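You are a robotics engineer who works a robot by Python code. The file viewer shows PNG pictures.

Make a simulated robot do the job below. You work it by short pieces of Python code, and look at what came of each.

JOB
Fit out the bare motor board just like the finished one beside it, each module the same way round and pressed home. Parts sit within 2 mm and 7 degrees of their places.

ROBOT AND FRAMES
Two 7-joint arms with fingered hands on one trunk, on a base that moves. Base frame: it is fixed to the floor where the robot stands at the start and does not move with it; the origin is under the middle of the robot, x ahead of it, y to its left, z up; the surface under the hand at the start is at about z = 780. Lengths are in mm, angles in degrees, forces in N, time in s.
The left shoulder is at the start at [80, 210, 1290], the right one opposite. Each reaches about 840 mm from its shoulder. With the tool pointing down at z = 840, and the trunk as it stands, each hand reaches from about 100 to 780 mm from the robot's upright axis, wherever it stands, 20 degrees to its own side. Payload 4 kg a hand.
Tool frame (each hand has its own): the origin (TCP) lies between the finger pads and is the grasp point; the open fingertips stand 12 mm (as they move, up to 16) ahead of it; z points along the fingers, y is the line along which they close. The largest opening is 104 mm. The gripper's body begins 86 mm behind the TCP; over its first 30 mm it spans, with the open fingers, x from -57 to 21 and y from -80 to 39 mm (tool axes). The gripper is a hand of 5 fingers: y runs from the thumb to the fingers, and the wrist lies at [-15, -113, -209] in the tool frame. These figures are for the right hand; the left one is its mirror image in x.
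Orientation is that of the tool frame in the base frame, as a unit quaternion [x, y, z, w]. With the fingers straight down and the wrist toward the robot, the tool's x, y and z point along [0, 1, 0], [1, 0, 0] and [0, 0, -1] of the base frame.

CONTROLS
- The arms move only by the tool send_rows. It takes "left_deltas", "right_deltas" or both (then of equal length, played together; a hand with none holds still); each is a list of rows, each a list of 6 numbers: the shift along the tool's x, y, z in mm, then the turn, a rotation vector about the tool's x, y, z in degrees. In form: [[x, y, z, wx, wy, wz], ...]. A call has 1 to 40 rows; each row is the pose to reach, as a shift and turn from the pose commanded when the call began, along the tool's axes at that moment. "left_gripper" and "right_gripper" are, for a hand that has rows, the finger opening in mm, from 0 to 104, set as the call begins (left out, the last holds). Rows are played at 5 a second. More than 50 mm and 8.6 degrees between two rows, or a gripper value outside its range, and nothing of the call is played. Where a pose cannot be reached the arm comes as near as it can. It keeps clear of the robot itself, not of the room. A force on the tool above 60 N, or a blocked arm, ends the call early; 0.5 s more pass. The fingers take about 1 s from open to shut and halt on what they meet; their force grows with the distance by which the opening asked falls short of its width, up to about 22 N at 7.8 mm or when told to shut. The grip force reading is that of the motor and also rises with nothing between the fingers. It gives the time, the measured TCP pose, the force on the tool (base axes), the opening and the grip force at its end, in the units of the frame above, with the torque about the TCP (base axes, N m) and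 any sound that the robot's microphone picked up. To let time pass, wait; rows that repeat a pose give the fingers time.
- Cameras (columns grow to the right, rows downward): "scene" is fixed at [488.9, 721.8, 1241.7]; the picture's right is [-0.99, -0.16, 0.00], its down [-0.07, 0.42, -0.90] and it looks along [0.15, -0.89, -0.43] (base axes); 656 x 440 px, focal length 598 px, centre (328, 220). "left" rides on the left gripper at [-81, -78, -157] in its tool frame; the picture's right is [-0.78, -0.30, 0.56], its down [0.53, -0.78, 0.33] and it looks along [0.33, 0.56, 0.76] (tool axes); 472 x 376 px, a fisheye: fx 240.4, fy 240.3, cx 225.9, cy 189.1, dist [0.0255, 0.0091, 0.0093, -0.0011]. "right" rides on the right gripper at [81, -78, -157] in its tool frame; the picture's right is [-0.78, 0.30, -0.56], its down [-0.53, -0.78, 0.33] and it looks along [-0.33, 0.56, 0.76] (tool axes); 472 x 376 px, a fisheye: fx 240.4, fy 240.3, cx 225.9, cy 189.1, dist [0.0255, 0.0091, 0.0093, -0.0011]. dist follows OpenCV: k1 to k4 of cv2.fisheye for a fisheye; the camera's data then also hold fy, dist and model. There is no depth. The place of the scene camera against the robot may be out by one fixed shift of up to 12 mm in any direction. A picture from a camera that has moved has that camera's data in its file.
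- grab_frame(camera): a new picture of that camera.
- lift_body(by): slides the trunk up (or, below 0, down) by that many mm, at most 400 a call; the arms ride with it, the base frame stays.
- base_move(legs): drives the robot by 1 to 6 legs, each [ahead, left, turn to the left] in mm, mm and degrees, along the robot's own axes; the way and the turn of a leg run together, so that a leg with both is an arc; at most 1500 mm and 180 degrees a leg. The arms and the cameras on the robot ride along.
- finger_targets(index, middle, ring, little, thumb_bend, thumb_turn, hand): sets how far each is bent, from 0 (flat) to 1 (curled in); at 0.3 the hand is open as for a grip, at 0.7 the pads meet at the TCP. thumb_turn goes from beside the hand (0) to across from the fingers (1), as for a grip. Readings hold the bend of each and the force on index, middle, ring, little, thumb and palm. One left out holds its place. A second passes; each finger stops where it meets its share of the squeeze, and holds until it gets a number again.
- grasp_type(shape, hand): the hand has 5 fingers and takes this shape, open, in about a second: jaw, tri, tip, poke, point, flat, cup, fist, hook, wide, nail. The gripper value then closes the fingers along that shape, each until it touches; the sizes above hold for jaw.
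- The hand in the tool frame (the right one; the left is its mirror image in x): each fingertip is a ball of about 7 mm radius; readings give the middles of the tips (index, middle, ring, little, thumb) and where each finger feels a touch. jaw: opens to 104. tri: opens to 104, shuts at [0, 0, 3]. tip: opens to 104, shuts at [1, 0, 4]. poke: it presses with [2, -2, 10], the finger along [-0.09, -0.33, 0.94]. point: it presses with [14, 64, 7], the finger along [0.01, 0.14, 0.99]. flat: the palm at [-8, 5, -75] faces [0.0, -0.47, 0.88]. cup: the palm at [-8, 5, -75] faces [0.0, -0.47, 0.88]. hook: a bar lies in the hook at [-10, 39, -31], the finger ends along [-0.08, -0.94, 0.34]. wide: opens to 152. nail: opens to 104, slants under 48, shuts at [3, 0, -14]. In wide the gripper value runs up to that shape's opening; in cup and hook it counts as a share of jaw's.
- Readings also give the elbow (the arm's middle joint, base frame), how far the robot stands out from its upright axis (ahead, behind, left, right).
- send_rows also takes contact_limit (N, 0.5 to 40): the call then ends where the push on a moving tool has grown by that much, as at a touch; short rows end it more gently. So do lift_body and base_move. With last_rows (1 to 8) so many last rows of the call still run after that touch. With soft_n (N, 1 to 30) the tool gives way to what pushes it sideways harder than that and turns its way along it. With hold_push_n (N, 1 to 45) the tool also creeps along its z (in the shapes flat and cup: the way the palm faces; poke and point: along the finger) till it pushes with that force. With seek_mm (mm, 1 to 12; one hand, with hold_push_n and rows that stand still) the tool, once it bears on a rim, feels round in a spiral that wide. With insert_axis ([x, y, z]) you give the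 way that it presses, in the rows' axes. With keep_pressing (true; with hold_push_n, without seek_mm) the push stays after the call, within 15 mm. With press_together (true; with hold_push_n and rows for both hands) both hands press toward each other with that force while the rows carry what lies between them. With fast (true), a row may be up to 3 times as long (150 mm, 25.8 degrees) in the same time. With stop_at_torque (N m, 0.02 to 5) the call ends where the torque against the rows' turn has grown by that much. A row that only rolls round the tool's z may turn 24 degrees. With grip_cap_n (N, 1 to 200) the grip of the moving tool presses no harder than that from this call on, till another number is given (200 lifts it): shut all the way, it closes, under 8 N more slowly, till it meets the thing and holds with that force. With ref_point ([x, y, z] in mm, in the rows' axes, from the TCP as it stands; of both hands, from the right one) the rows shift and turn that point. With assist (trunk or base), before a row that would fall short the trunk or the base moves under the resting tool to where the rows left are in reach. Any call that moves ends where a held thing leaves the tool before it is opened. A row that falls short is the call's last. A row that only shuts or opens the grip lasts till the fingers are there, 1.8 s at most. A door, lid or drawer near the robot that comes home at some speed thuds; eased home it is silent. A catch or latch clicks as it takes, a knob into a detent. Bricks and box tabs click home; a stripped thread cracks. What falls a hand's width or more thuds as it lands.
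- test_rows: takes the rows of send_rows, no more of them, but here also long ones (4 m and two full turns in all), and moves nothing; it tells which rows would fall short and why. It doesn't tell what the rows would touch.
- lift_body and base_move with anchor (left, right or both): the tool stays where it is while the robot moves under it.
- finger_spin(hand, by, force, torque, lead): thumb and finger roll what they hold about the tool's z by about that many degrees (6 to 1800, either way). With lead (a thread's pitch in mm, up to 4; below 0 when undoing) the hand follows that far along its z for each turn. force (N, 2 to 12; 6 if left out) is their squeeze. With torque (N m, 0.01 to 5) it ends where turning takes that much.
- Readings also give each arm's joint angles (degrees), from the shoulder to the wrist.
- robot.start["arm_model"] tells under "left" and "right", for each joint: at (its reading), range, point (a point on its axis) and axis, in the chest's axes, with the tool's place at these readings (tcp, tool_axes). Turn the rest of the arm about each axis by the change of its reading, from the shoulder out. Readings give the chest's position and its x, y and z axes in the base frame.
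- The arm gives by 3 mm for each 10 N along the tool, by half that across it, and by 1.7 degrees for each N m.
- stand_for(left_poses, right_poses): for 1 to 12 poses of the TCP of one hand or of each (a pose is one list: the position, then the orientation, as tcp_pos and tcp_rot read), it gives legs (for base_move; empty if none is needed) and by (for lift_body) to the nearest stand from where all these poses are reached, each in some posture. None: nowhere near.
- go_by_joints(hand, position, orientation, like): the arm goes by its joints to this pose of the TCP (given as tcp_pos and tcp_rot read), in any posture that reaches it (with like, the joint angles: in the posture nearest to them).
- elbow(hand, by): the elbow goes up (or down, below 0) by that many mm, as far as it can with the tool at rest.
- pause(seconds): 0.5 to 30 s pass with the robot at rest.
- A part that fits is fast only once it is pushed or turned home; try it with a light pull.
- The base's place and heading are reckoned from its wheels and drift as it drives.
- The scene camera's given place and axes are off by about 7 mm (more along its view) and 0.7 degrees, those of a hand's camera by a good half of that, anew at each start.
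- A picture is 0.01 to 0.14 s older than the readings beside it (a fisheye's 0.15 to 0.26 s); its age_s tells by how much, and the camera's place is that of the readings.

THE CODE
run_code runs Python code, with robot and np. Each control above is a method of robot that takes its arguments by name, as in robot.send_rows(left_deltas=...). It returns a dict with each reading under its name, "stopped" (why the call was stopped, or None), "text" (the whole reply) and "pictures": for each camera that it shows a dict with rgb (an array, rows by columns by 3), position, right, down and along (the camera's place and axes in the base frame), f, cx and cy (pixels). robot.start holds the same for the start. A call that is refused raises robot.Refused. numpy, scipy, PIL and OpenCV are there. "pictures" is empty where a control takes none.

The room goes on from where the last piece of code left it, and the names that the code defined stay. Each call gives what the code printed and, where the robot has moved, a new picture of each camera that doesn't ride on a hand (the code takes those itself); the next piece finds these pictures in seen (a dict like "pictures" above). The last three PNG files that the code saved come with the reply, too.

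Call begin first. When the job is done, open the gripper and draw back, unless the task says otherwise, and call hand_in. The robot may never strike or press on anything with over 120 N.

Request:
begin()

```text
The code runs in /workdir/runs/start0.
t: 0.0
left_tcp_pos: [490.1, -73.6, 1076.6]
left_tcp_rot: [0.707, 0.707, 0.0, -0.001]
left_force: [0.3, 0.2, -0.5]
left_wrist_torque: [0.02, 0.03, -0.01]
left_width: 103.7
left_finger_force: 0.1
left_shape: jaw
left_bend: [0.3, 0.3, 0.3, 0.3, 0.3, 0.97]
left_finger forces: [0.0, 0.0, 0.0, 0.0, 0.0, 0.0]
left_fingertips: [[-6.1, 58.0, 3.3], [11.1, 59.1, 4.5], [27.8, 60.1, -0.1], [43.6, 56.8, -19.4], [0.6, -58.8, 1.9]]
left_joint angles: [-39.9, 44.5, -3.1, 89.7, -22.6, -104.2, 31.1]
left_elbow: [230.3, 85.3, 1061.4]
right_tcp_pos: [305.0, -398.2, 1014.1]
right_tcp_rot: [0.707, 0.707, 0.0, -0.001]
right_force: [0.1, 0.0, -0.3]
right_wrist_torque: [0.04, 0.05, 0.01]
right_width: 103.5
right_finger_force: 0.0
right_shape: jaw
right_bend: [0.3, 0.3, 0.3, 0.3, 0.3, 0.97]
right_finger forces: [0.0, 0.0, 0.1, 0.0, 0.0, 0.0]
right_fingertips: [[5.8, 58.4, 2.9], [-11.4, 58.6, 3.7], [-28.2, 58.8, -0.2], [-42.5, 57.6, -18.8], [-0.4, -58.5, 1.7]]
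right_joint angles: [37.0, 12.5, 26.6, 125.4, 30.4, -115.3, -45.4]
right_elbow: [123.4, -231.1, 990.4]
trunk travel left (down, up): [-665.0, 175.0]
robot x, y, heading: [-1.2, -0.2, -0.1]
stands out: [567.0, 270.0, 299.0, 464.0]
chest position: [1.9, -1.5, 1289.6]
chest axes: [[1.0, 0.0, -0.0019], [0.0, 1.0, 0.0012], [0.0019, -0.0012, 1.0]]
at 0 s; pictures: scene
```

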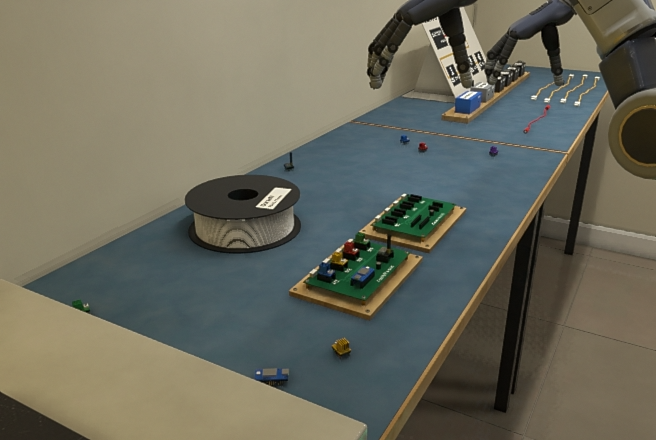

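```python
import numpy as np, cv2
from PIL import Image
print({k:(v if k not in('pictures',) else list(v.keys())) for k,v in robot.start.items() if k!='text'})
P={}
for c in ['scene','left','right']:
    r=robot.grab_frame(camera=c)
    print(r.keys())
    p=r['pictures'][c]; P[c]=p
    print({k:v for k,v in p.items() if k!='rgb'})
    im=Image.fromarray(p['rgb']); im=im.resize((im.width*2,im.height*2),Image.LANCZOS); im.save(f'{c}.png')
```

```text
{'stopped': None, 't': 0.0, 'left_tcp_pos': [490.1, -73.6, 1076.6], 'left_tcp_rot': [0.707, 0.707, 0.0, -0.001], 'left_force': [0.3, 0.2, -0.5], 'left_wrist_torque': [0.02, 0.03, -0.01], 'left_width': 103.7, 'left_finger_force': 0.1, 'left_shape': 'jaw', 'left_bend': [0.3, 0.3, 0.3, 0.3, 0.3, 0.97], 'left_finger forces': [0.0, 0.0, 0.0, 0.0, 0.0, 0.0], 'left_fingertips': [[-6.1, 58.0, 3.3], [11.1, 59.1, 4.5], [27.8, 60.1, -0.1], [43.6, 56.8, -19.4], [0.6, -58.8, 1.9]], 'left_joint angles': [-39.9, 44.5, -3.1, 89.7, -22.6, -104.2, 31.1], 'left_elbow': [230.3, 85.3, 1061.4], 'right_tcp_pos': [305.0, -398.2, 1014.1], 'right_tcp_rot': [0.707, 0.707, 0.0, -0.001], 'right_force': [0.1, 0.0, -0.3], 'right_wrist_torque': [0.04, 0.05, 0.01], 'right_width': 103.5, 'right_finger_force': 0.0, 'right_shape': 'jaw', 'right_bend': [0.3, 0.3, 0.3, 0.3, 0.3, 0.97], 'right_finger forces': [0.0, 0.0, 0.1, 0.0, 0.0, 0.0], 'right_fingertips': [[5.8, 58.4, 2.9], [-11.4, 58.6, 3.7], [-28.2, 58.8, -0.2], [-42.5, 57.6, -18.8], [-0.4, -58.5, 1.7]], 'right_joint angles': [37.0, 12.5, 26.6, 125.4, 30.4, -115.3, -45.4], 'right_elbow': [123.4, -231.1, 990.4], 'trunk travel left (down, up)': [-665.0, 175.0], 'robot x, y, heading': [-1.2, -0.2, -0.1], 'stands out': [567.0, 270.0, 299.0, 464.0], 'chest position': [1.9, -1.5, 1289.6], 'chest axes': [[1.0, 0.0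, -0.0019], [0.0, 1.0, 0.0012], [0.0019, -0.0012, 1.0]], 'pictures': ['scene', 'right', 'left'], 'arm_model': {'left': {'at': [-39.88, 44.49, -3.12, 89.73, -22.64, -104.23, 31.1], 'range': [[-107.0, 107.0], [-66.0, 124.0], [-147.0, 147.0], [2.0, 147.0], [-164.0, 164.0], [-115.0, 115.0], [-172.0, 172.0]], 'point': [[77.4, 211.6, 70.0], [77.5, 211.5, 0.0], [126.0, 171.0, -64.1], [229.0, 86.5, -227.6], [267.5, 47.4, -146.3], [372.2, -54.5, -3.9], [414.5, -54.6, -59.7]], 'axis': [[-0.0019, 0.0012, 1.0], [-0.6412, -0.7674, -0.0003], [-0.5392, 0.4501, 0.7118], [-0.6699, -0.7415, -0.0385], [-0.513, 0.4997, -0.698], [-0.4116, -0.8567, -0.3108], [-0.604, 0.0011, 0.797]], 'slides': [False, False, False, False, False, False, False], 'tcp': [486.2, -69.8, -212.8], 'tool_axes': [[0.0, 1.0, -0.0013], [1.0, 0.0, 0.0027], [0.0027, -0.0013, -1.0]]}, 'right': {'at': [37.02, 12.52, 26.56, 125.35, 30.36, -115.27, -45.44], 'range': [[-107.0, 107.0], [-66.0, 124.0], [-147.0, 147.0], [2.0, 147.0], [-164.0, 164.0], [-115.0, 115.0], [-172.0, 172.0]], 'point': [[77.4, -208.4, 70.5], [77.5, -208.5, 0.5], [93.2, -220.3, -87.3], [121.4, -230.3, -296.1], [137.4, -279.7, -213.0], [187.9, -411.0, -65.2], [230.2, -411.1, -121.0]], 'axis': [[0.0019, -0.0012, -1.0], [-0.6021, -0.7985, -0.0002], [0.1749, -0.1316, -0.9757], [-0.8869, -0.4515, -0.0981], [0.2475, -0.6436, 0.7242], [-0.5681, -0.7019, -0.4296], [0.604, -0.0011, -0.797]], 'slides': [False, False, False, False, False, False, False], 'tcp': [301.9, -396.3, -274.1], 'tool_axes': [[0.0004, 1.0, -0.0011], [1.0, -0.0004, 0.0028], [0.0028, -0.0011, -1.0]]}}}
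dict_keys(['stopped', 'text', 'taken', 'pictures'])
{'position': array([ 488.9,  721.8, 1241.7]), 'right': array([-0.987 , -0.1609,  0.    ]), 'down': array([-0.0688,  0.422 , -0.904 ]), 'along': array([ 0.1455, -0.8922, -0.4276]), 'f': 598.5, 'cx': 328.0, 'cy': 220.0, 'age_s': 0.041}
dict_keys(['stopped', 'text', 'taken', 'pictures'])
{'position': array([ 413. , -152.8, 1231.5]), 'right': array([-0.297 , -0.7753, -0.5573]), 'down': array([-0.777 ,  0.5355, -0.3309]), 'along': array([ 0.555 ,  0.3347, -0.7615]), 'f': 240.4, 'cx': 225.9, 'cy': 189.1, 'fy': 240.3, 'dist': array([ 0.0255,  0.0091,  0.0093, -0.0011]), 'model': 'fisheye', 'age_s': 0.189}
dict_keys(['stopped', 'text', 'taken', 'pictures'])
{'position': array([ 228.7, -316.8, 1170.1]), 'right': array([ 0.2968, -0.7776,  0.5544]), 'down': array([-0.7777, -0.5337, -0.3322]), 'along': array([ 0.5541, -0.3325, -0.7631]), 'f': 240.4, 'cx': 225.9, 'cy': 189.1, 'fy': 240.3, 'dist': array([ 0.0255,  0.0091,  0.0093, -0.0011]), 'model': 'fisheye', 'age_s': 0.209}
at 0 s; pictures: scene.png, left.png, right.png
```

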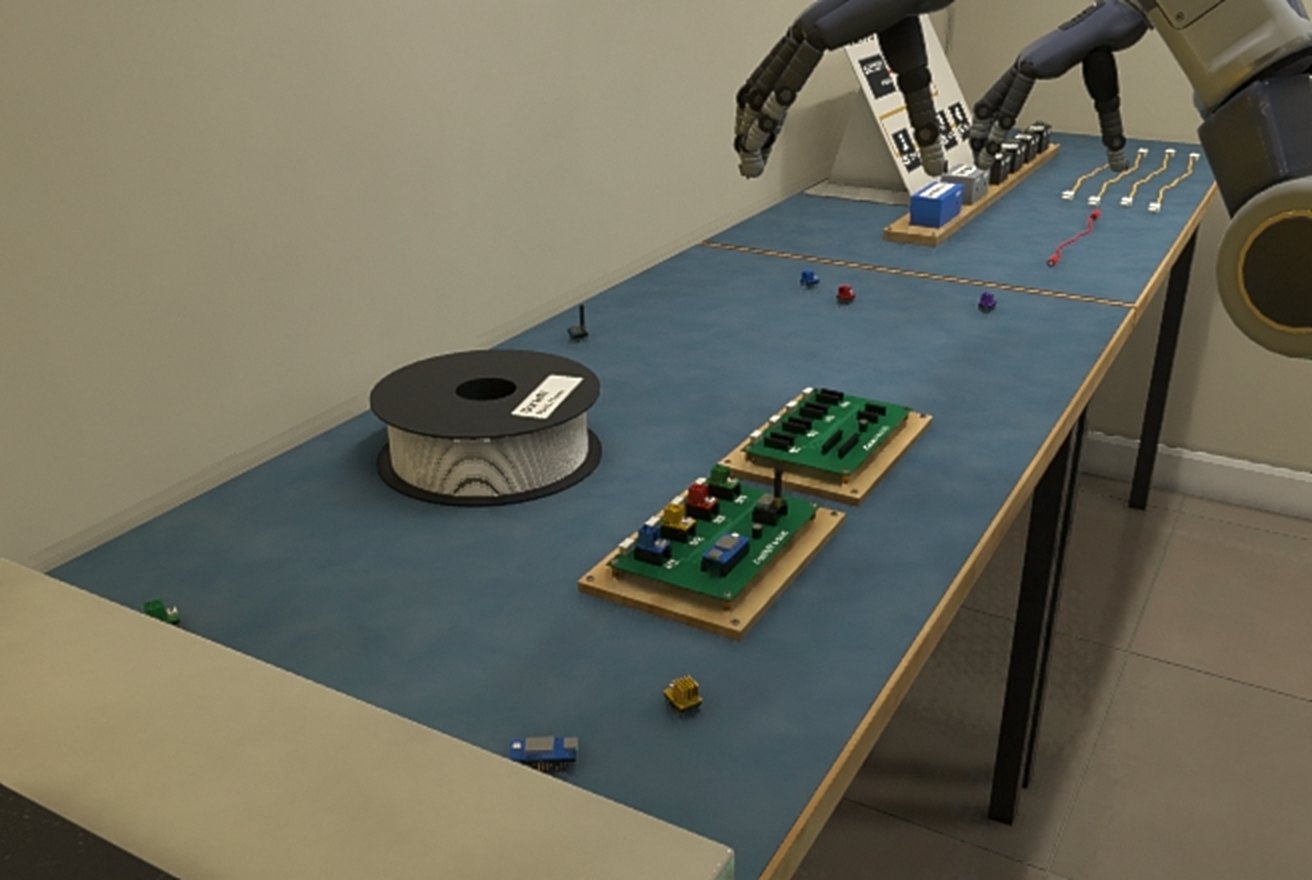

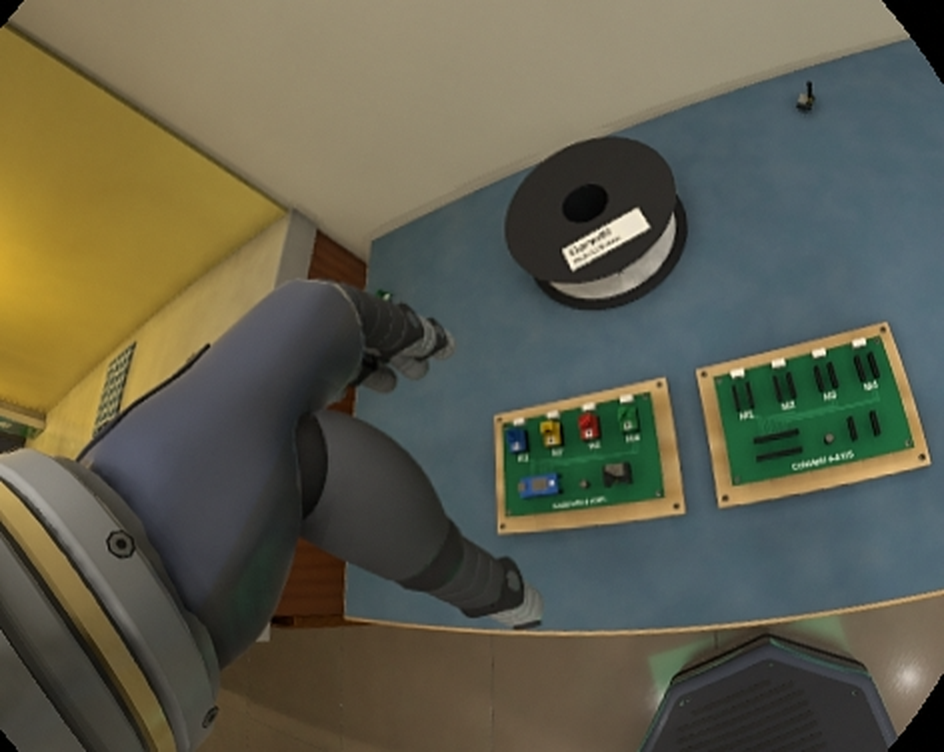

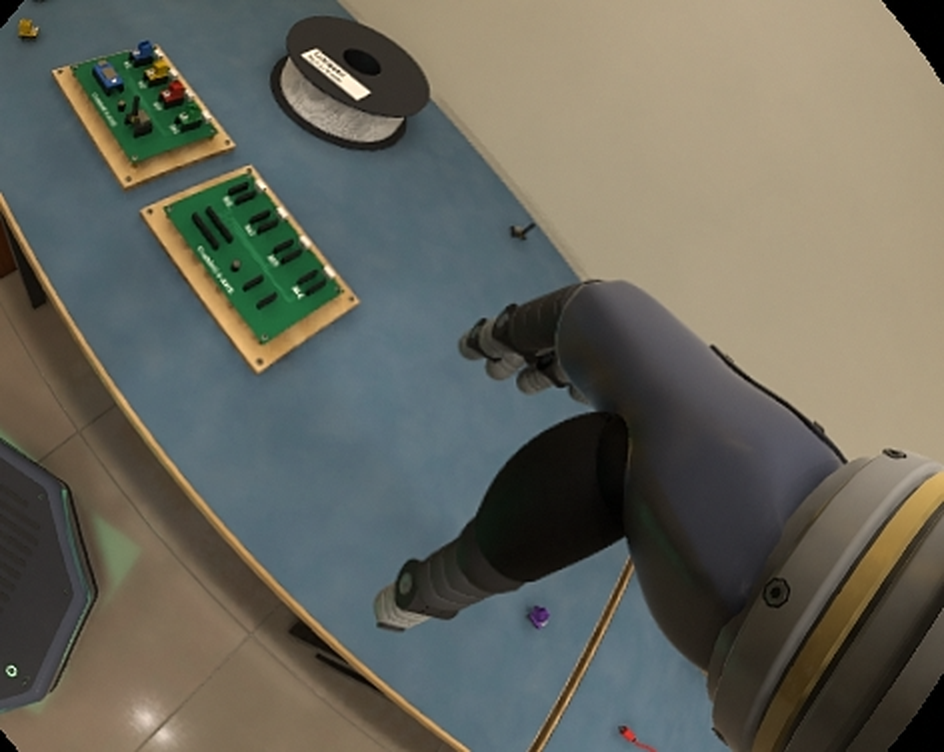

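```python
from scipy.spatial.transform import Rotation as Rot
import time
def camR(p): return np.array([p['right'],p['down'],p['along']]).T  # cam->base
def proj(p,X):
    X=np.asarray(X,float); sh=X.shape[:-1]
    c=(X.reshape(-1,3)-p['position'])@camR(p)
    if 'dist' in p:
        r=np.hypot(c[:,0],c[:,1]); th=np.arctan2(r,c[:,2]); k=p['dist']
        td=th*(1+k[0]*th**2+k[1]*th**4+k[2]*th**6+k[3]*th**8)
        s=td/np.maximum(r,1e-9)
        uv=np.stack([p['f']*c[:,0]*s+p['cx'],p['fy']*c[:,1]*s+p['cy']],-1)
    else:
        uv=np.stack([p['f']*c[:,0]/c[:,2]+p['cx'],p['f']*c[:,1]/c[:,2]+p['cy']],-1)
    return uv.reshape(sh+(2,))
def ray(p,u,v):
    if 'dist' in p:
        x=(u-p['cx'])/p['f']; y=(v-p['cy'])/p['fy']; td=np.hypot(x,y); k=p['dist']; th=td
        for _ in range(30):
            th=td/(1+k[0]*th**2+k[1]*th**4+k[2]*th**6+k[3]*th**8)
        d=np.array([x/max(td,1e-9)*np.sin(th),y/max(td,1e-9)*np.sin(th),np.cos(th)])
    else:
        d=np.array([(u-p['cx'])/p['f'],(v-p['cy'])/p['f'],1.]); d/=np.linalg.norm(d)
    return camR(p)@d
def onz(p,u,v,z):
    d=ray(p,u,v); t=(z-p['position'][2])/d[2]; return p['position']+t*d
def ortho(p,x0,x1,y0,y1,z,s=3.,grid=None):
    # picture: up = +x, left = +y
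    xs=np.arange(x1,x0,-1/s); ys=np.arange(y1,y0,-1/s)
    X=np.stack(list(np.meshgrid(xs,ys,indexing='ij'))+[np.full((len(xs),len(ys)),float(z))],-1)
    uv=proj(p,X).astype(np.float32)
    im=cv2.remap(p['rgb'],uv[...,0],uv[...,1],cv2.INTER_CUBIC)
    if grid:
        im=im.copy()
        for x in np.arange(np.ceil(x0/grid)*grid,x1,grid):
            r=int(round((x1-x)*s)); cv2.line(im,(0,r),(12,r),(255,255,0),1); cv2.putText(im,f'{x:.0f}',(14,r+4),0,0.4,(255,255,0),1)
            for y in np.arange(np.ceil(y0/grid)*grid,y1,grid):
                cv2.circle(im,(int(round((y1-y)*s)),r),1,(255,255,0),-1)
        for y in np.arange(np.ceil(y0/grid)*grid,y1,grid):
            c=int(round((y1-y)*s)); cv2.line(im,(c,0),(c,12),(255,255,0),1); cv2.putText(im,f'{y:.0f}',(c-12,24),0,0.4,(255,255,0),1)
    return im
def save(im,n): Image.fromarray(im).save(n+'.png')
def crop(p,u0,v0,u1,v1,s=6):
    im=Image.fromarray(p['rgb'][v0:v1,u0:u1]); return np.array(im.resize((im.width*s,im.height*s),Image.BICUBIC))
sc=P['scene']
for n,(u,v) in dict(green=(80,306),mcu=(272,377),yellow=(342,347),ant=(289,166),blue=(404,140),red=(423,148),purple=(494,151),fb1=(289,292),fb2=(370,318),fb3=(422,258),bb=(466,208),bb2=(430,251),edge1=(380,439),edge2=(567,153),wall1=(24,286),wall2=(352,121)).items():
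    print(n,onz(sc,u,v,785).round())
save(ortho(P['left'],200,900,-600,600,785,1.2,100),'o1')
save(ortho(P['scene'],200,900,-600,600,785,1.2,100),'o2')
save(ortho(P['right'],200,900,-600,600,785,1.2,100),'o3')
```

```text
green [935.  95. 785.]
mcu [640. 195. 785.]
yellow [568. 127. 785.]
ant [ 774. -492.  785.]
blue [ 533. -721.  785.]
red [ 485. -665.  785.]
purple [ 319. -670.  785.]
fb1 [661.  14. 785.]
fb2 [540.  60. 785.]
fb3 [ 476. -117.  785.]
bb [ 399. -324.  785.]
bb2 [ 464. -142.  785.]
edge1 [510. 269. 785.]
edge2 [ 152. -683.  785.]
wall1 [1043.   60.  785.]
wall2 [ 682. -869.  785.]
at 0 s; pictures: o1.png, o2.png, o3.png
```

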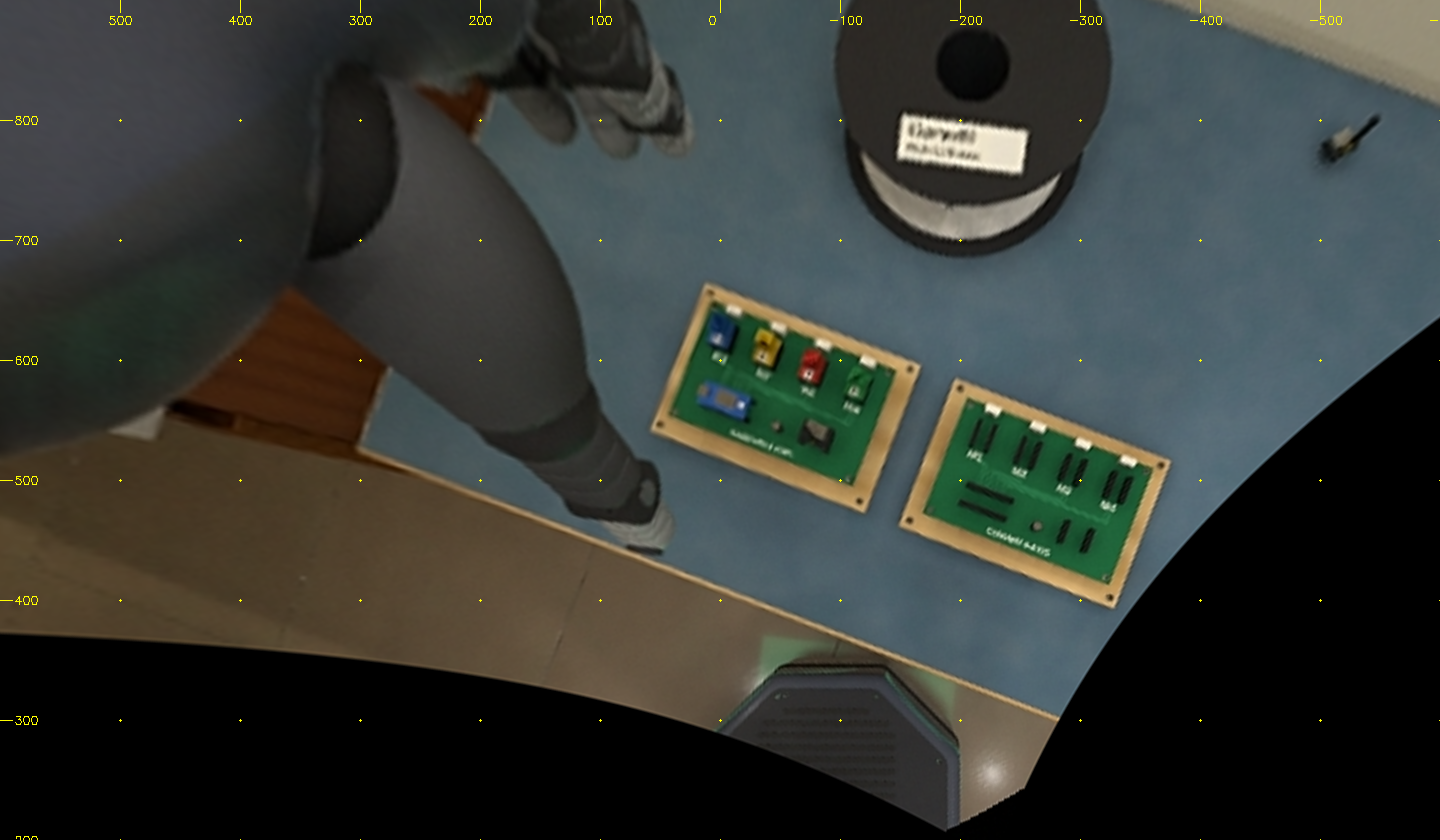

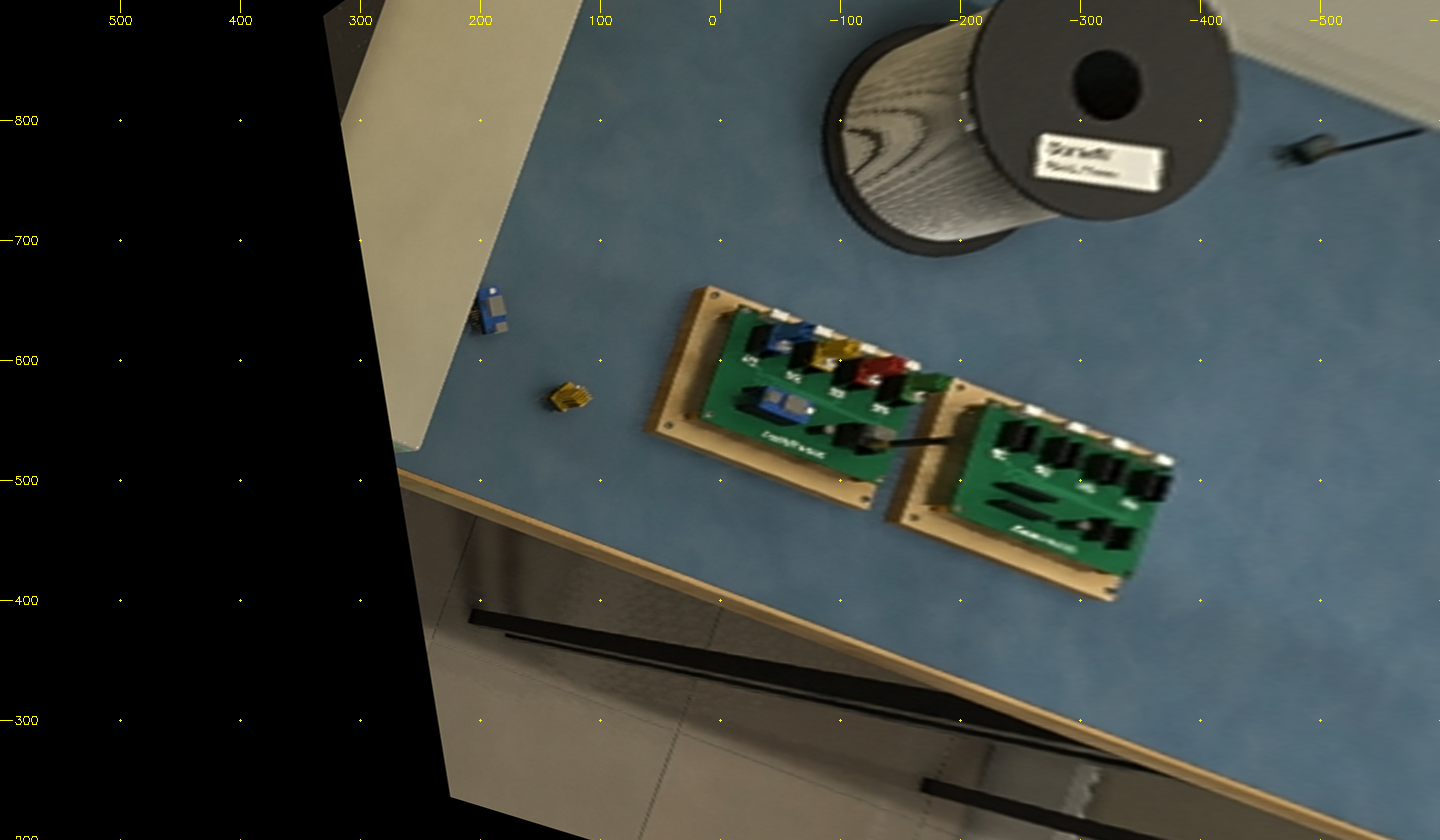

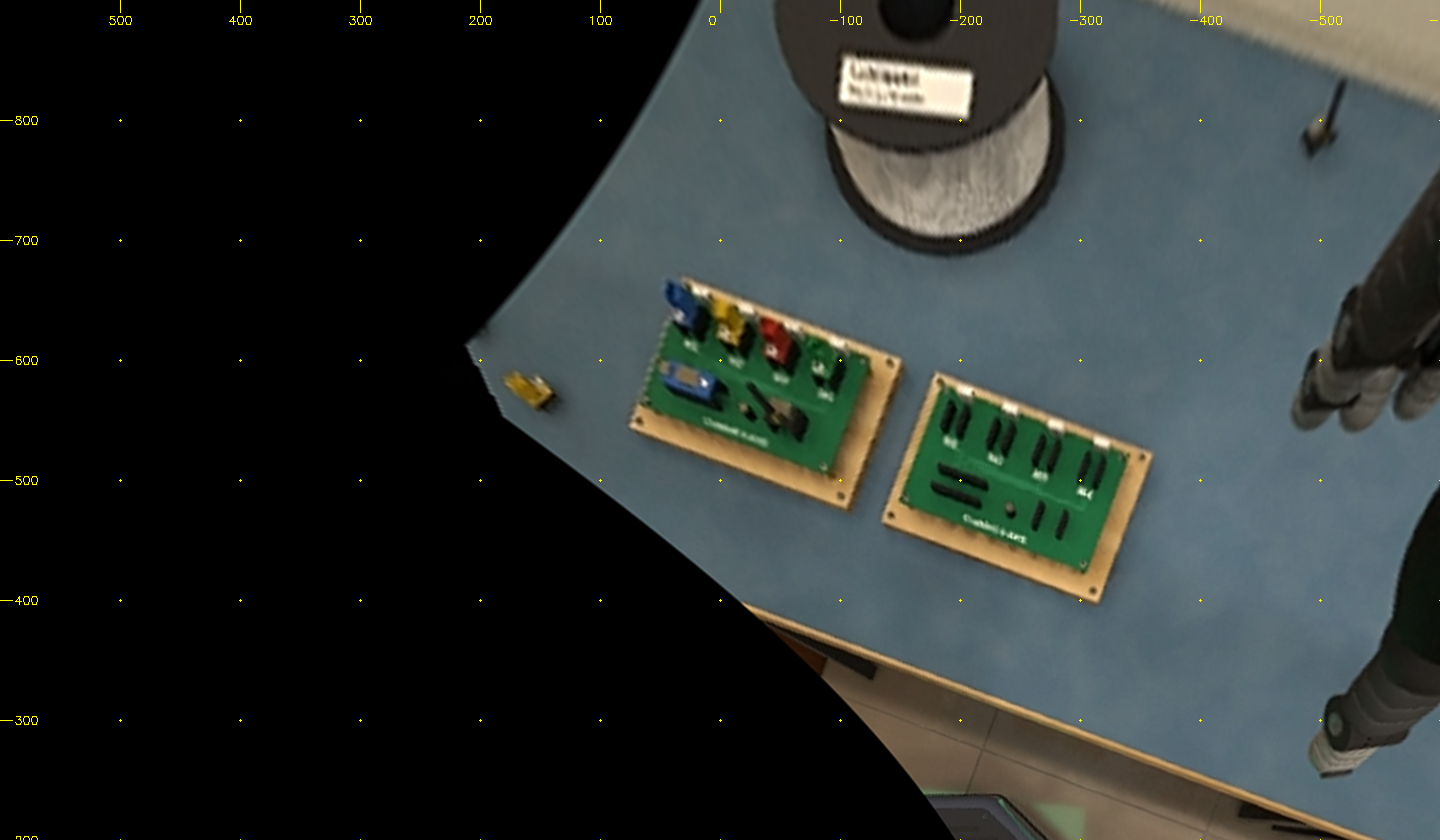

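```python
ST=dict(robot.start)
def upd(r):
    for k,v in r.items():
        if k not in('pictures',): ST[k]=v
    return r
def pose(h): return np.array(ST[h+'_tcp_pos'],float), Rot.from_quat(ST[h+'_tcp_rot'])
R0=Rot.from_matrix(np.array([[0,1,0],[1,0,0],[0,0,-1.]]).T)
def Rz(a): return Rot.from_euler('z',a,degrees=True)
def Rv(ax,a): ax=np.array(ax,float); return Rot.from_rotvec(ax/np.linalg.norm(ax)*np.radians(a))
def down(yaw): return Rz(yaw)*R0
def mkrows(h,wps,step=40.,astep=7.):
    p0,r0=pose(h); rows=[]; pa,ra=p0,r0
    for (pb,rb) in wps:
        pb=np.array(pb,float) if pb is not None else pa
        rb=rb if rb is not None else ra
        dr=(ra.inv()*rb).as_rotvec()
        n=int(max(1,np.ceil(np.linalg.norm(pb-pa)/step),np.ceil(np.degrees(np.linalg.norm(dr))/astep)))
        for i in range(1,n+1):
            p=pa+(pb-pa)*i/n; r=ra*Rot.from_rotvec(dr*i/n)
            rows.append([float(x) for x in list(r0.inv().apply(p-p0))+list(np.degrees((r0.inv()*r).as_rotvec()))])
        pa,ra=pb,rb
    return rows
def brief(h,r=None):
    p,q=pose(h)
    print(h,'pos',p,'F',ST[h+'_force'],'w',ST[h+'_width'],'gf',ST[h+'_finger_force'],'ff',ST[h+'_finger forces'],'J',ST[h+'_joint angles'],'stopped:',ST.get('stopped'))
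def test(h,wps,step=40.,astep=7.):
    r=robot.test_rows(**{h+'_deltas':mkrows(h,wps,step,astep)}); print(r['text']); return r
def go(h,wps,step=40.,astep=7.,grip=None,hold=0,quiet=False,**kw):
    rows=mkrows(h,wps,step,astep); rows+= [rows[-1]]*hold
    a={h+'_deltas':rows}
    if grip is not None: a[h+'_gripper']=grip
    r=upd(robot.send_rows(**a,**kw))
    if not quiet: brief(h)
    return r
def grab(c):
    return robot.grab_frame(camera=c)['pictures'][c]
def big(p,s=2):
    im=Image.fromarray(p['rgb']); return np.array(im.resize((im.width*s,im.height*s),Image.LANCZOS))
r=test('left',[([490,60,1120],down(-20))])
print(r.keys())
print(robot.start['text'][-600:])
```

```text
every row is in reach
left fingertips at the last pose, as now bent (base frame): [[542.0, 37.0, 1116.0], [548.0, 53.0, 1115.0], [555.0, 68.0, 1119.0], [557.0, 83.0, 1138.0], [434.0, 83.0, 1117.0]]
dict_keys(['stopped', 'text', 'every row is in reach', 'left fingertips at the last pose, as now bent (base frame)', 'pictures'])
right_finger_force: 0.0
right_shape: jaw
right_bend: [0.3, 0.3, 0.3, 0.3, 0.3, 0.97]
right_finger forces: [0.0, 0.0, 0.1, 0.0, 0.0, 0.0]
right_fingertips: [[5.8, 58.4, 2.9], [-11.4, 58.6, 3.7], [-28.2, 58.8, -0.2], [-42.5, 57.6, -18.8], [-0.4, -58.5, 1.7]]
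right_joint angles: [37.0, 12.5, 26.6, 125.4, 30.4, -115.3, -45.4]
right_elbow: [123.4, -231.1, 990.4]
trunk travel left (down, up): [-665.0, 175.0]
robot x, y, heading: [-1.2, -0.2, -0.1]
stands out: [567.0, 270.0, 299.0, 464.0]
chest position: [1.9, -1.5, 1289.6]
chest axes: [[1.0, 0.0, -0.0019], [0.0, 1.0, 0.0012], [0.0019, -0.0012, 1.0]]
at 0 s; pictures: scene
```

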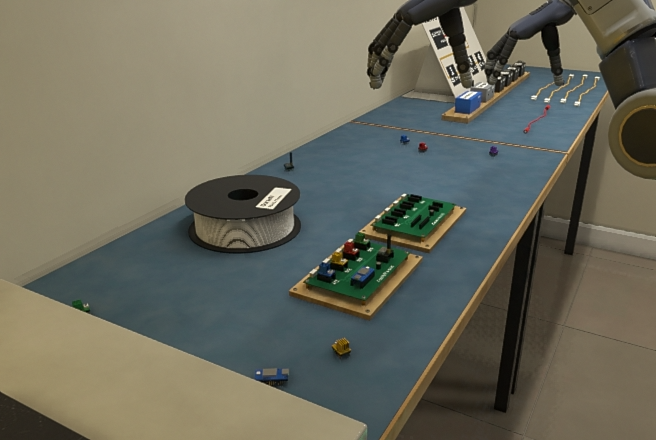

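```python
go('left',[([450,100,1100],down(35))])
p=grab('left'); P['l1']=p; save(big(p),'a'); save(ortho(p,300,1100,-300,700,785,1.2,100),'b')
```

```text
left pos [ 449.9  102.3 1099.2] F [-0.2, 0.5, -0.7] w 103.7 gf 0.0 ff [0.1, 0.1, 0.1, 0.0, 0.0, 0.1] J [-47.9, 40.4, 21.0, 110.3, -52.9, -115.4, 26.4] stopped: None
at 2 s; pictures: scene, a.png, b.png
```

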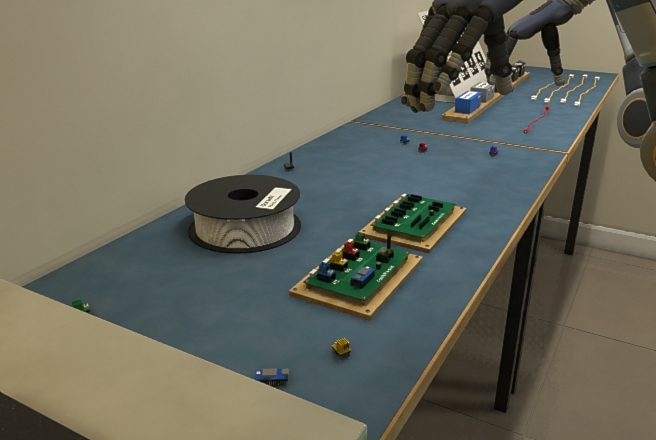

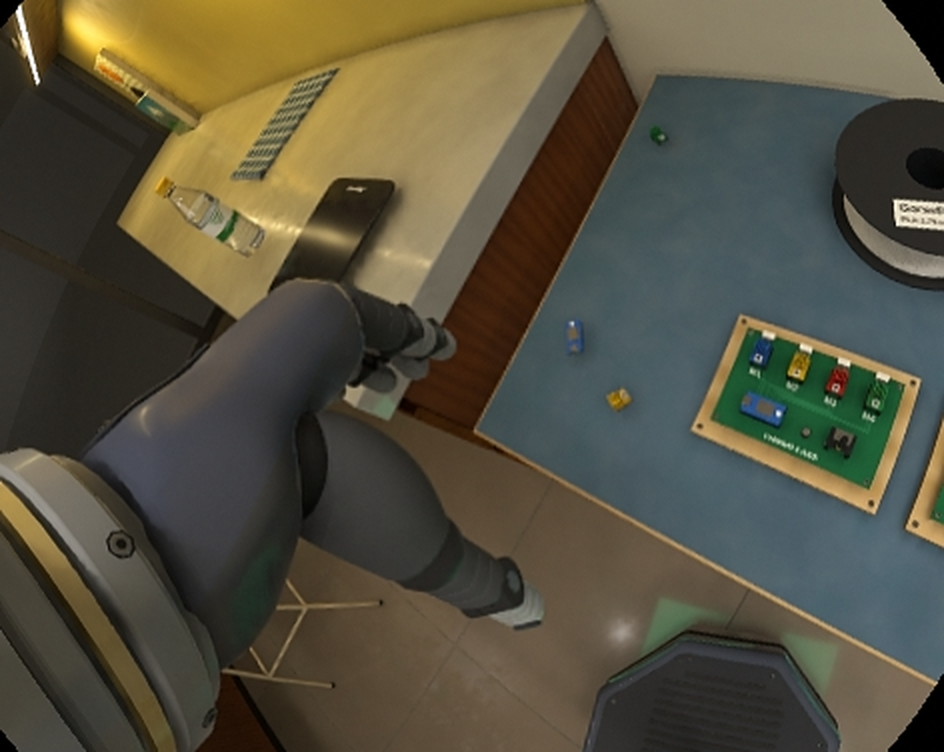

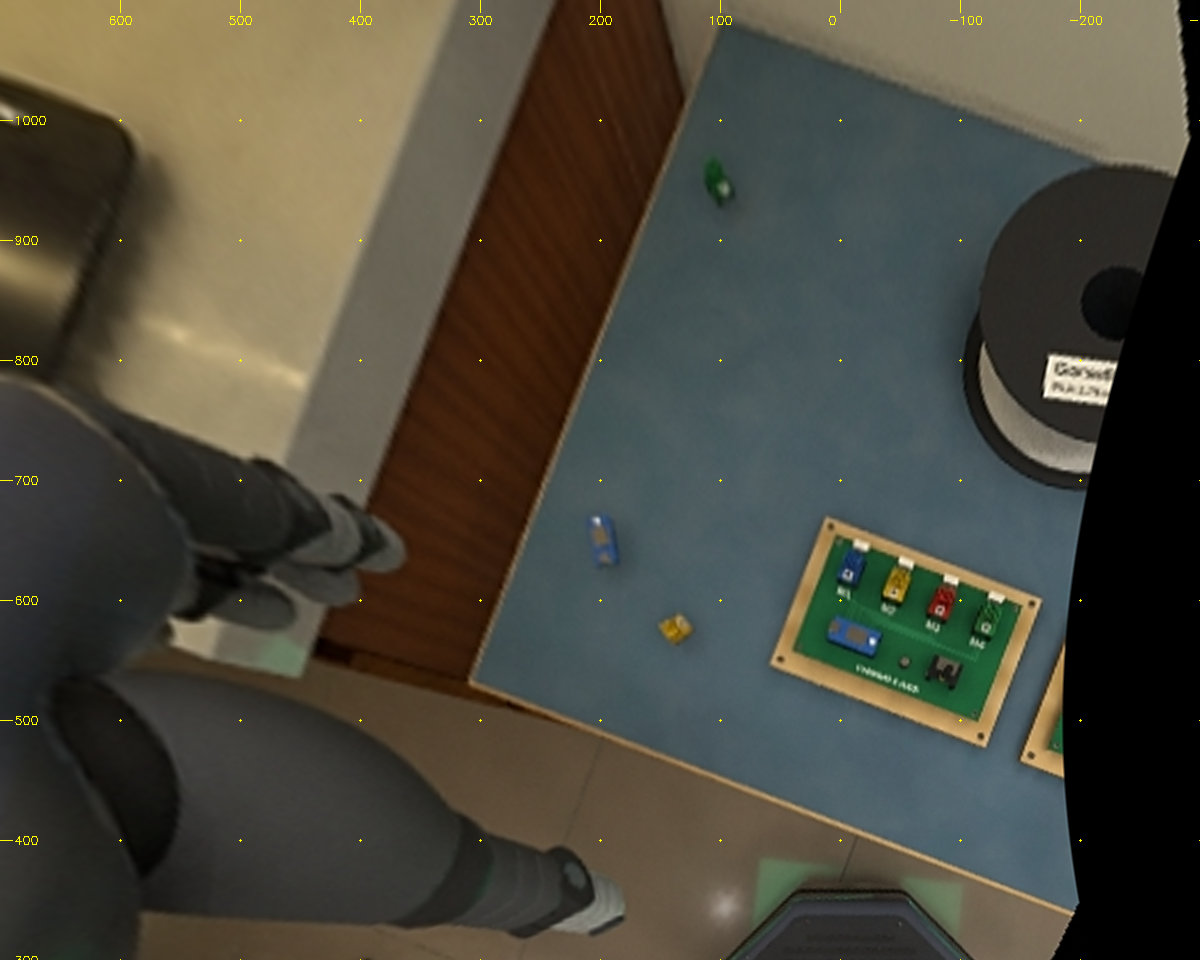

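```python
def tri(obs):
    A=np.zeros((3,3)); b=np.zeros(3); L=[]
    for p,u,v in obs:
        d=ray(p,u,v); M=np.eye(3)-np.outer(d,d); A+=M; b+=M@p['position']; L.append((M,p['position']))
    X=np.linalg.solve(A,b)
    return X,[round(float(np.linalg.norm(M@(X-o))),1) for M,o in L]
YB=-20.7
def toB(X): X=np.array(X,float); return Rz(-YB).apply(X)
def frB(X): X=np.array(X,float); return Rz(YB).apply(X)
save(crop(P['l1'],160,140,260,230,9),'a')
for z in (880,900,920,940):
    print(z,toB(onz(sc,367,425,z)).round(),toB(onz(sc,0,279,z)).round(),toB(onz(P['l1'],586/2,4/2,z)).round(),toB(onz(P['l1'],415/2,300/2,z)).round())
print(toB(onz(P['l1'],476/2,431/2,780)),toB(onz(P['l1'],657/2,76/2,780)),toB(onz(P['l1'],940/2,682/2,780)))
print(toB(onz(P['l1'],659/2,135/2,790)),toB(onz(P['l1'],575/2,337/2,790)),toB(onz(P['l1'],619/2,399/2,790)))
```

```text
880 [360. 510. 880.] [836. 517. 880.] [1051.  588.  880.] [491. 573. 880.]
900 [351. 529. 900.] [801. 535. 900.] [1016.  565.  900.] [487. 550. 900.]
920 [343. 547. 920.] [766. 554. 920.] [982. 541. 920.] [482. 528. 920.]
940 [334. 566. 940.] [731. 572. 940.] [948. 518. 940.] [478. 505. 940.]
[388.26203403 476.09079802 780.        ] [982.26599475 476.10136708 780.        ] [387.52216642 -67.22436444 780.        ]
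[845.44625429 424.46097393 790.        ] [535.61518823 409.27216903 790.        ] [489.44852542 328.53758099 790.        ]
at 2 s; pictures: a.png
```

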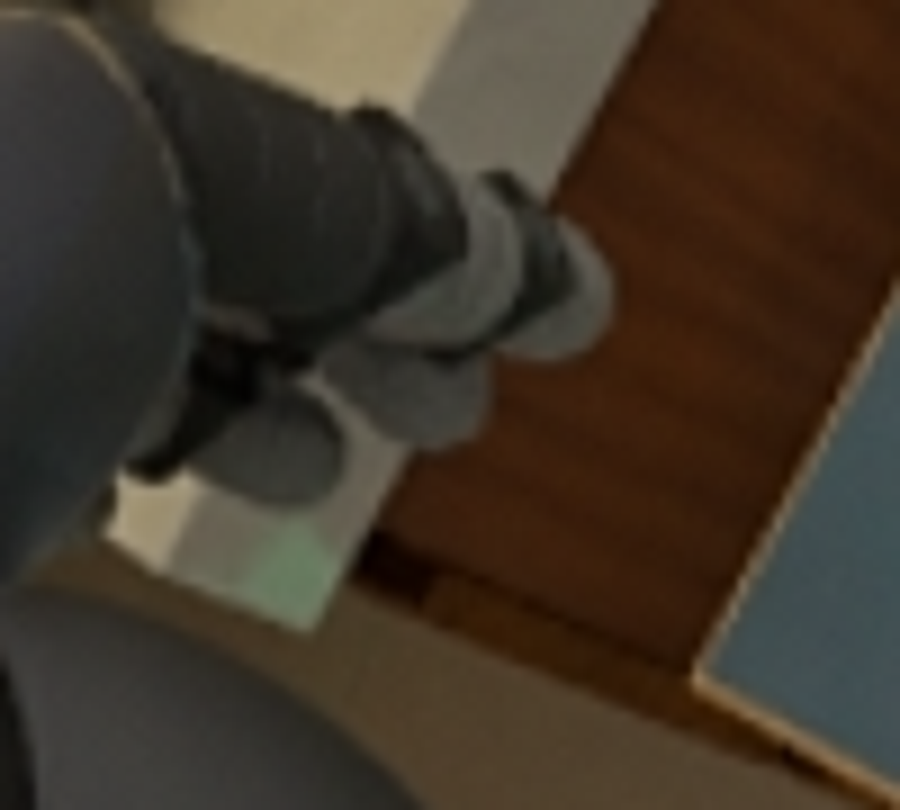

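```python
CAM={'left':np.array([-81,-78,-157.]),'right':np.array([81,-78,-157.])}
def orthoB(p,u0,u1,v0,v1,z,s=6.,grid=None):
    q=dict(p); R=Rz(-YB)
    for k in('position','right','down','along'): q[k]=R.apply(p[k])
    return ortho(q,u0,u1,v0,v1,z,s,grid)
print(toB(onz(P['l1'],(742+918+873+697)/8,(320+382+506+427)/8,790)))
R=down(YB)
tc=frB([560,150,1060])-R.apply(CAM['left']); print(tc)
test('left',[([450,60,1050],R),(tc,R)])
```

```text
[551.4567418  149.42629074 790.        ]
[678.46598058  -9.42937921 903.        ]
every row is in reach
left fingertips at the last pose, as now bent (base frame): [[730.0, -35.0, 900.0], [737.0, -19.0, 899.0], [744.0, -4.0, 903.0], [747.0, 11.0, 922.0], [623.0, 12.0, 901.0]]
at 2 s; pictures: scene
```

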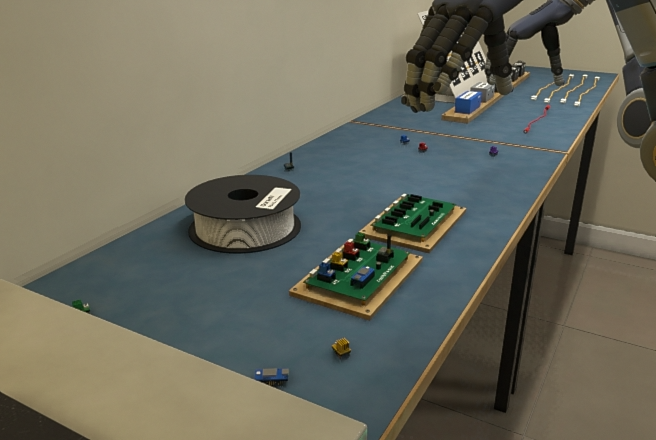

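```python
go('left',[([500,60,1050],R),(tc,R)],hold=2)
p=grab('left'); P['f1']=p; save(big(p),'a'); save(orthoB(p,470,640,40,260,812,6,20),'b')
```

```text
left pos [677.6 -10.2 901.9] F [-0.7, 0.7, -0.8] w 103.7 gf 0.0 ff [0.0, 0.1, 0.0, 0.0, 0.1, 0.0] J [-29.2, 53.7, 31.1, 39.9, -16.7, -53.0, -13.4] stopped: None
at 6 s; pictures: scene, a.png, b.png
```

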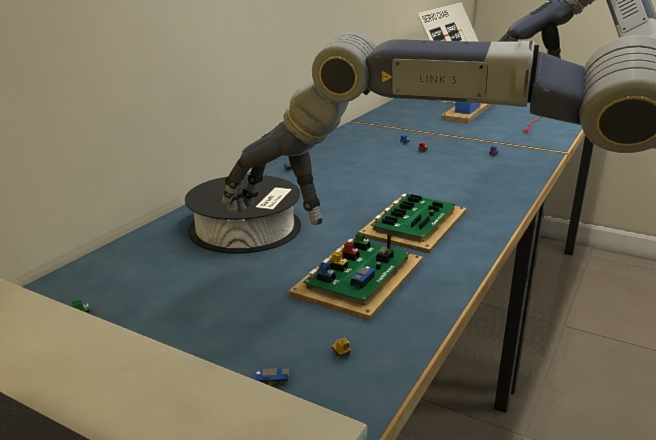

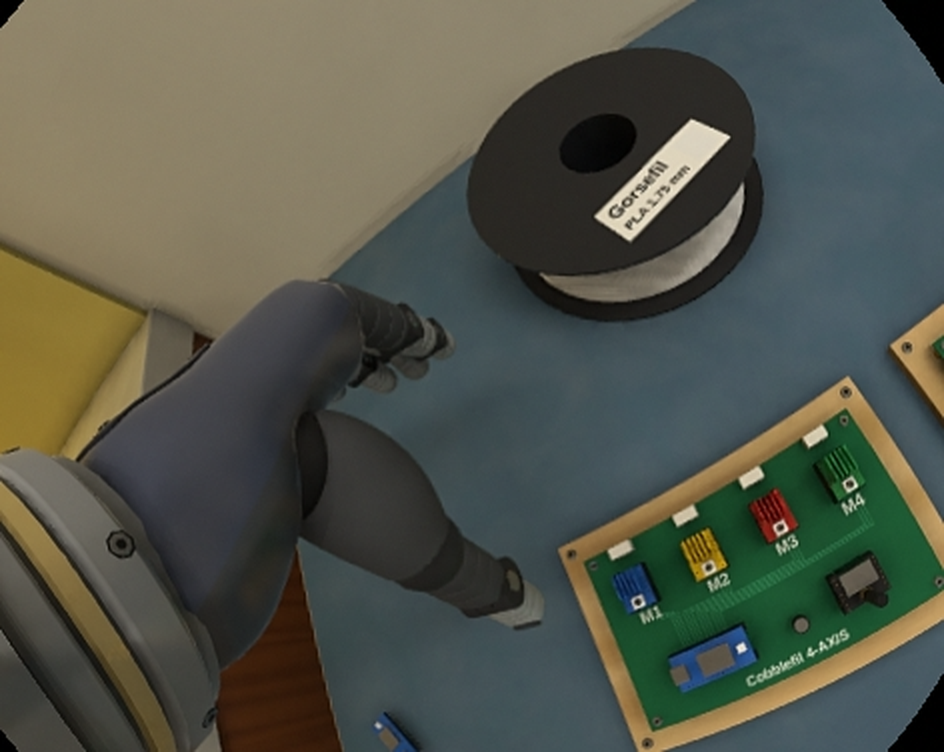

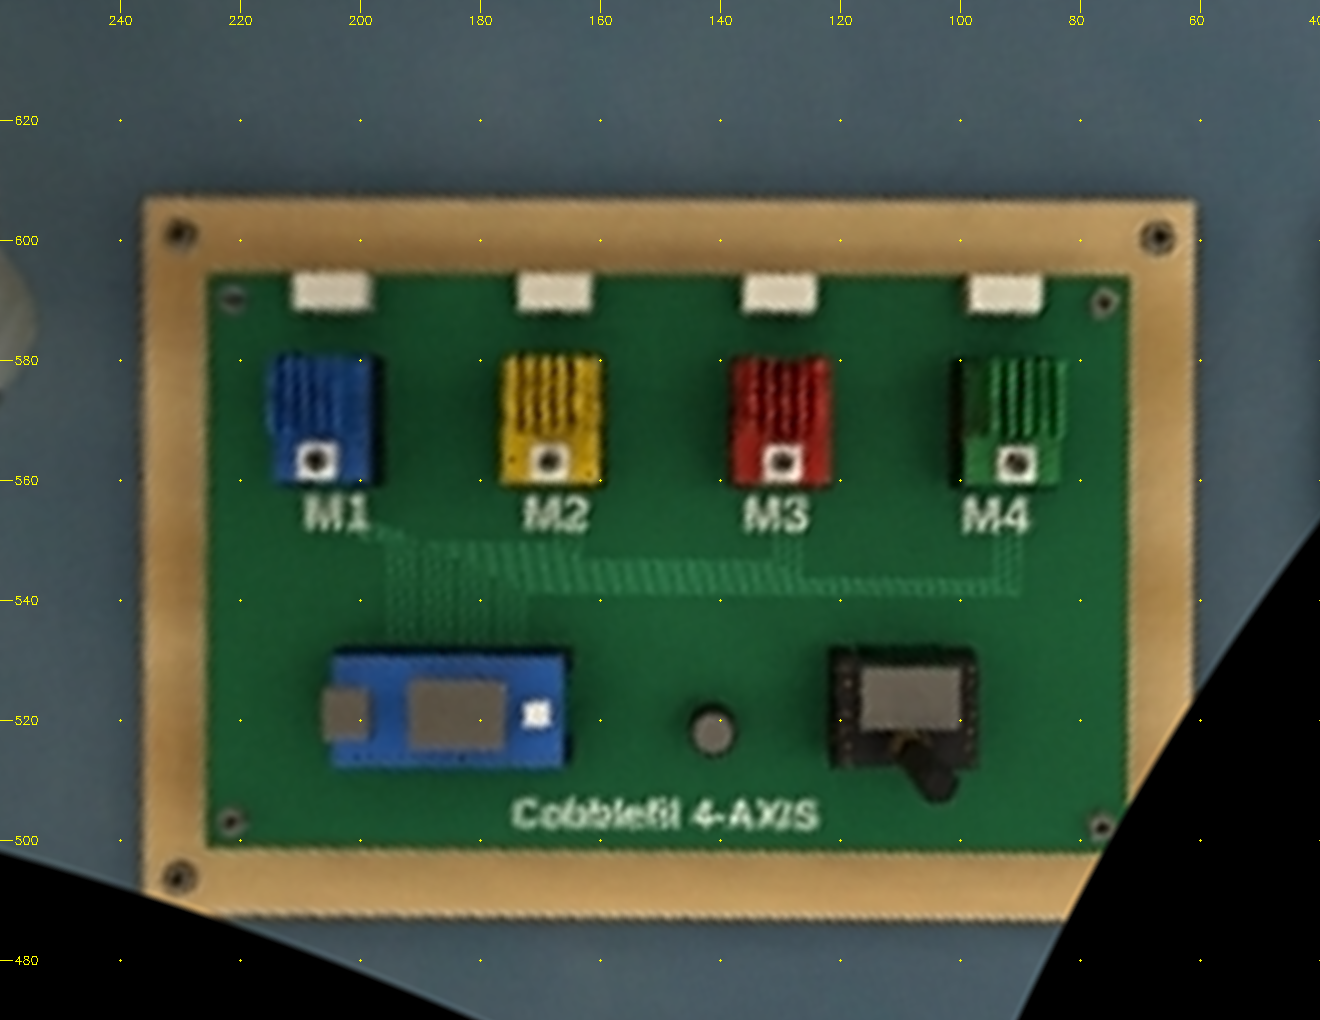

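```python
go('left',[([600,40,1000],R),([450,150,1020],down(0))])
r=upd(robot.base_move(legs=[[0,0,YB]])); print(r['text'])
```

```text
left pos [ 448.8  152.9 1018.7] F [-0.3, -1.2, -0.3] w 103.7 gf 0.1 ff [0.0, 0.0, 0.0, 0.1, 0.0, 0.0] J [-45.1, 20.9, 40.9, 120.1, -14.7, -97.6, -5.6] stopped: None
t: 10.6
left_tcp_pos: [475.2, -12.3, 1017.8]
left_tcp_rot: [0.821, 0.571, 0.001, -0.001]
left_force: [-0.2, 0.6, 0.2]
left_wrist_torque: [-0.01, 0.0, -0.01]
left_width: 103.7
left_finger_force: 0.1
left_shape: jaw
left_bend: [0.3, 0.3, 0.3, 0.3, 0.3, 0.97]
left_finger forces: [0.1, 0.1, 0.1, 0.1, 0.1, 0.0]
left_fingertips: [[-6.1, 58.0, 3.3], [11.1, 59.1, 4.5], [27.8, 60.1, -0.1], [43.6, 56.8, -19.4], [0.6, -58.8, 1.9]]
left_joint angles: [-45.1, 20.9, 40.9, 120.1, -14.7, -97.6, -5.6]
left_elbow: [174.5, 79.6, 1004.6]
right_tcp_pos: [148.9, -479.6, 1013.8]
right_tcp_rot: [0.82, 0.572, 0.0, 0.0]
right_force: [-0.5, -0.6, 0.1]
right_wrist_torque: [-0.01, -0.02, -0.01]
right_width: 103.5
right_finger_force: 0.1
right_shape: jaw
right_bend: [0.3, 0.3, 0.3, 0.3, 0.3, 0.97]
right_finger forces: [0.0, 0.0, 0.1, 0.0, 0.0, 0.0]
right_fingertips: [[5.8, 58.4, 2.9], [-11.4, 58.6, 3.7], [-28.2, 58.8, -0.2], [-42.5, 57.6, -18.8], [-0.4, -58.5, 1.7]]
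right_joint angles: [37.0, 12.8, 26.5, 125.2, 30.3, -115.5, -45.4]
right_elbow: [36.0, -259.7, 993.9]
trunk travel left (down, up): [-665.0, 175.0]
robot x, y, heading: [0.8, 3.3, -20.4]
stands out: [526.0, 270.0, 301.0, 464.0]
chest position: [2.1, -2.0, 1290.3]
chest axes: [[0.9379, -0.3469, -0.0018], [0.3469, 0.9379, 0.0003], [0.0015, -0.0009, 1.0]]
at 11 s; pictures: scene
```

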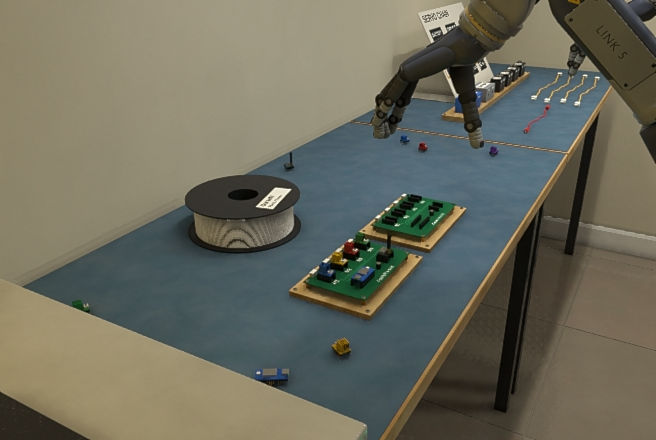

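```python
RB=Rz(-YB)
def pose(h): return RB.apply(np.array(ST[h+'_tcp_pos'],float)), RB*Rot.from_quat(ST[h+'_tcp_rot'])
def cvt(p):
    q=dict(p)
    for k in('position','right','down','along'): q[k]=RB.apply(p[k])
    return q
def grab(c):
    q=cvt(robot.grab_frame(camera=c)['pictures'][c]); q['cam']=c
    if c!='scene': q['tp'],q['tr']=pose(c)
    return q
def ypr(r):
    m=(r*R0.inv()); return m.as_euler('ZYX',degrees=True).round(1)
def brief(h,r=None):
    p,q=pose(h)
    print(h,'pos',p.round(1),'ypr',ypr(q),'F',RB.apply(ST[h+'_force']).round(1),'w',ST[h+'_width'],'gf',ST[h+'_finger_force'],'ff',ST[h+'_finger forces'],'J',np.round(ST[h+'_joint angles']),'stopped:',ST.get('stopped'))
def basepose():
    x,y,a=ST['robot x, y, heading']; return RB.apply([x,y,0])[:2].round(1),round(a-YB,1)
np.set_printoptions(suppress=True,linewidth=160)
r=upd(robot.base_move(legs=[[50,-30,0]])); print(r['stopped'],basepose())
brief('left'); brief('right')
tc=np.array([545,-65,1040])-R0.apply(CAM['left']); print(tc)
go('left',[([tc[0]-60,tc[1],980],R0),(tc,R0)],hold=2)
p=grab('left'); P['b1']=p; save(big(p),'a'); save(ortho(p,470,640,-175,45,806,6,20),'b')
```

```text
None (array([ 48.8, -27.5]), 0.5)
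left pos [ 499.6  125.  1019.1] ypr [ 0.3 -0.   0.3] F [-0.2 -0.6  0.7] w 103.7 gf 0.1 ff [0.0, 0.0, 0.0, 0.0, 0.0, 0.0] J [-45.  21.  41. 120. -15. -98.  -6.] stopped: None
right pos [ 360.  -426.7 1013.8] ypr [0.5 0.2 0.1] F [-0.8 -0.1  0.5] w 103.5 gf 0.1 ff [0.1, 0.0, 0.0, 0.0, 0.0, 0.0] J [  37.   13.   27.  125.   30. -116.  -45.] stopped: None
[623.  16. 883.]
left pos [622.9  16.7 883.6] ypr [-0.1  0.   0. ] F [-0.2 -0.8  0.6] w 103.7 gf 0.0 ff [0.0, 0.0, 0.0, 0.1, 0.0, 0.0] J [-45.  30.  36.  75. -24. -63.  10.] stopped: None
at 15 s; pictures: scene, a.png, b.png
```

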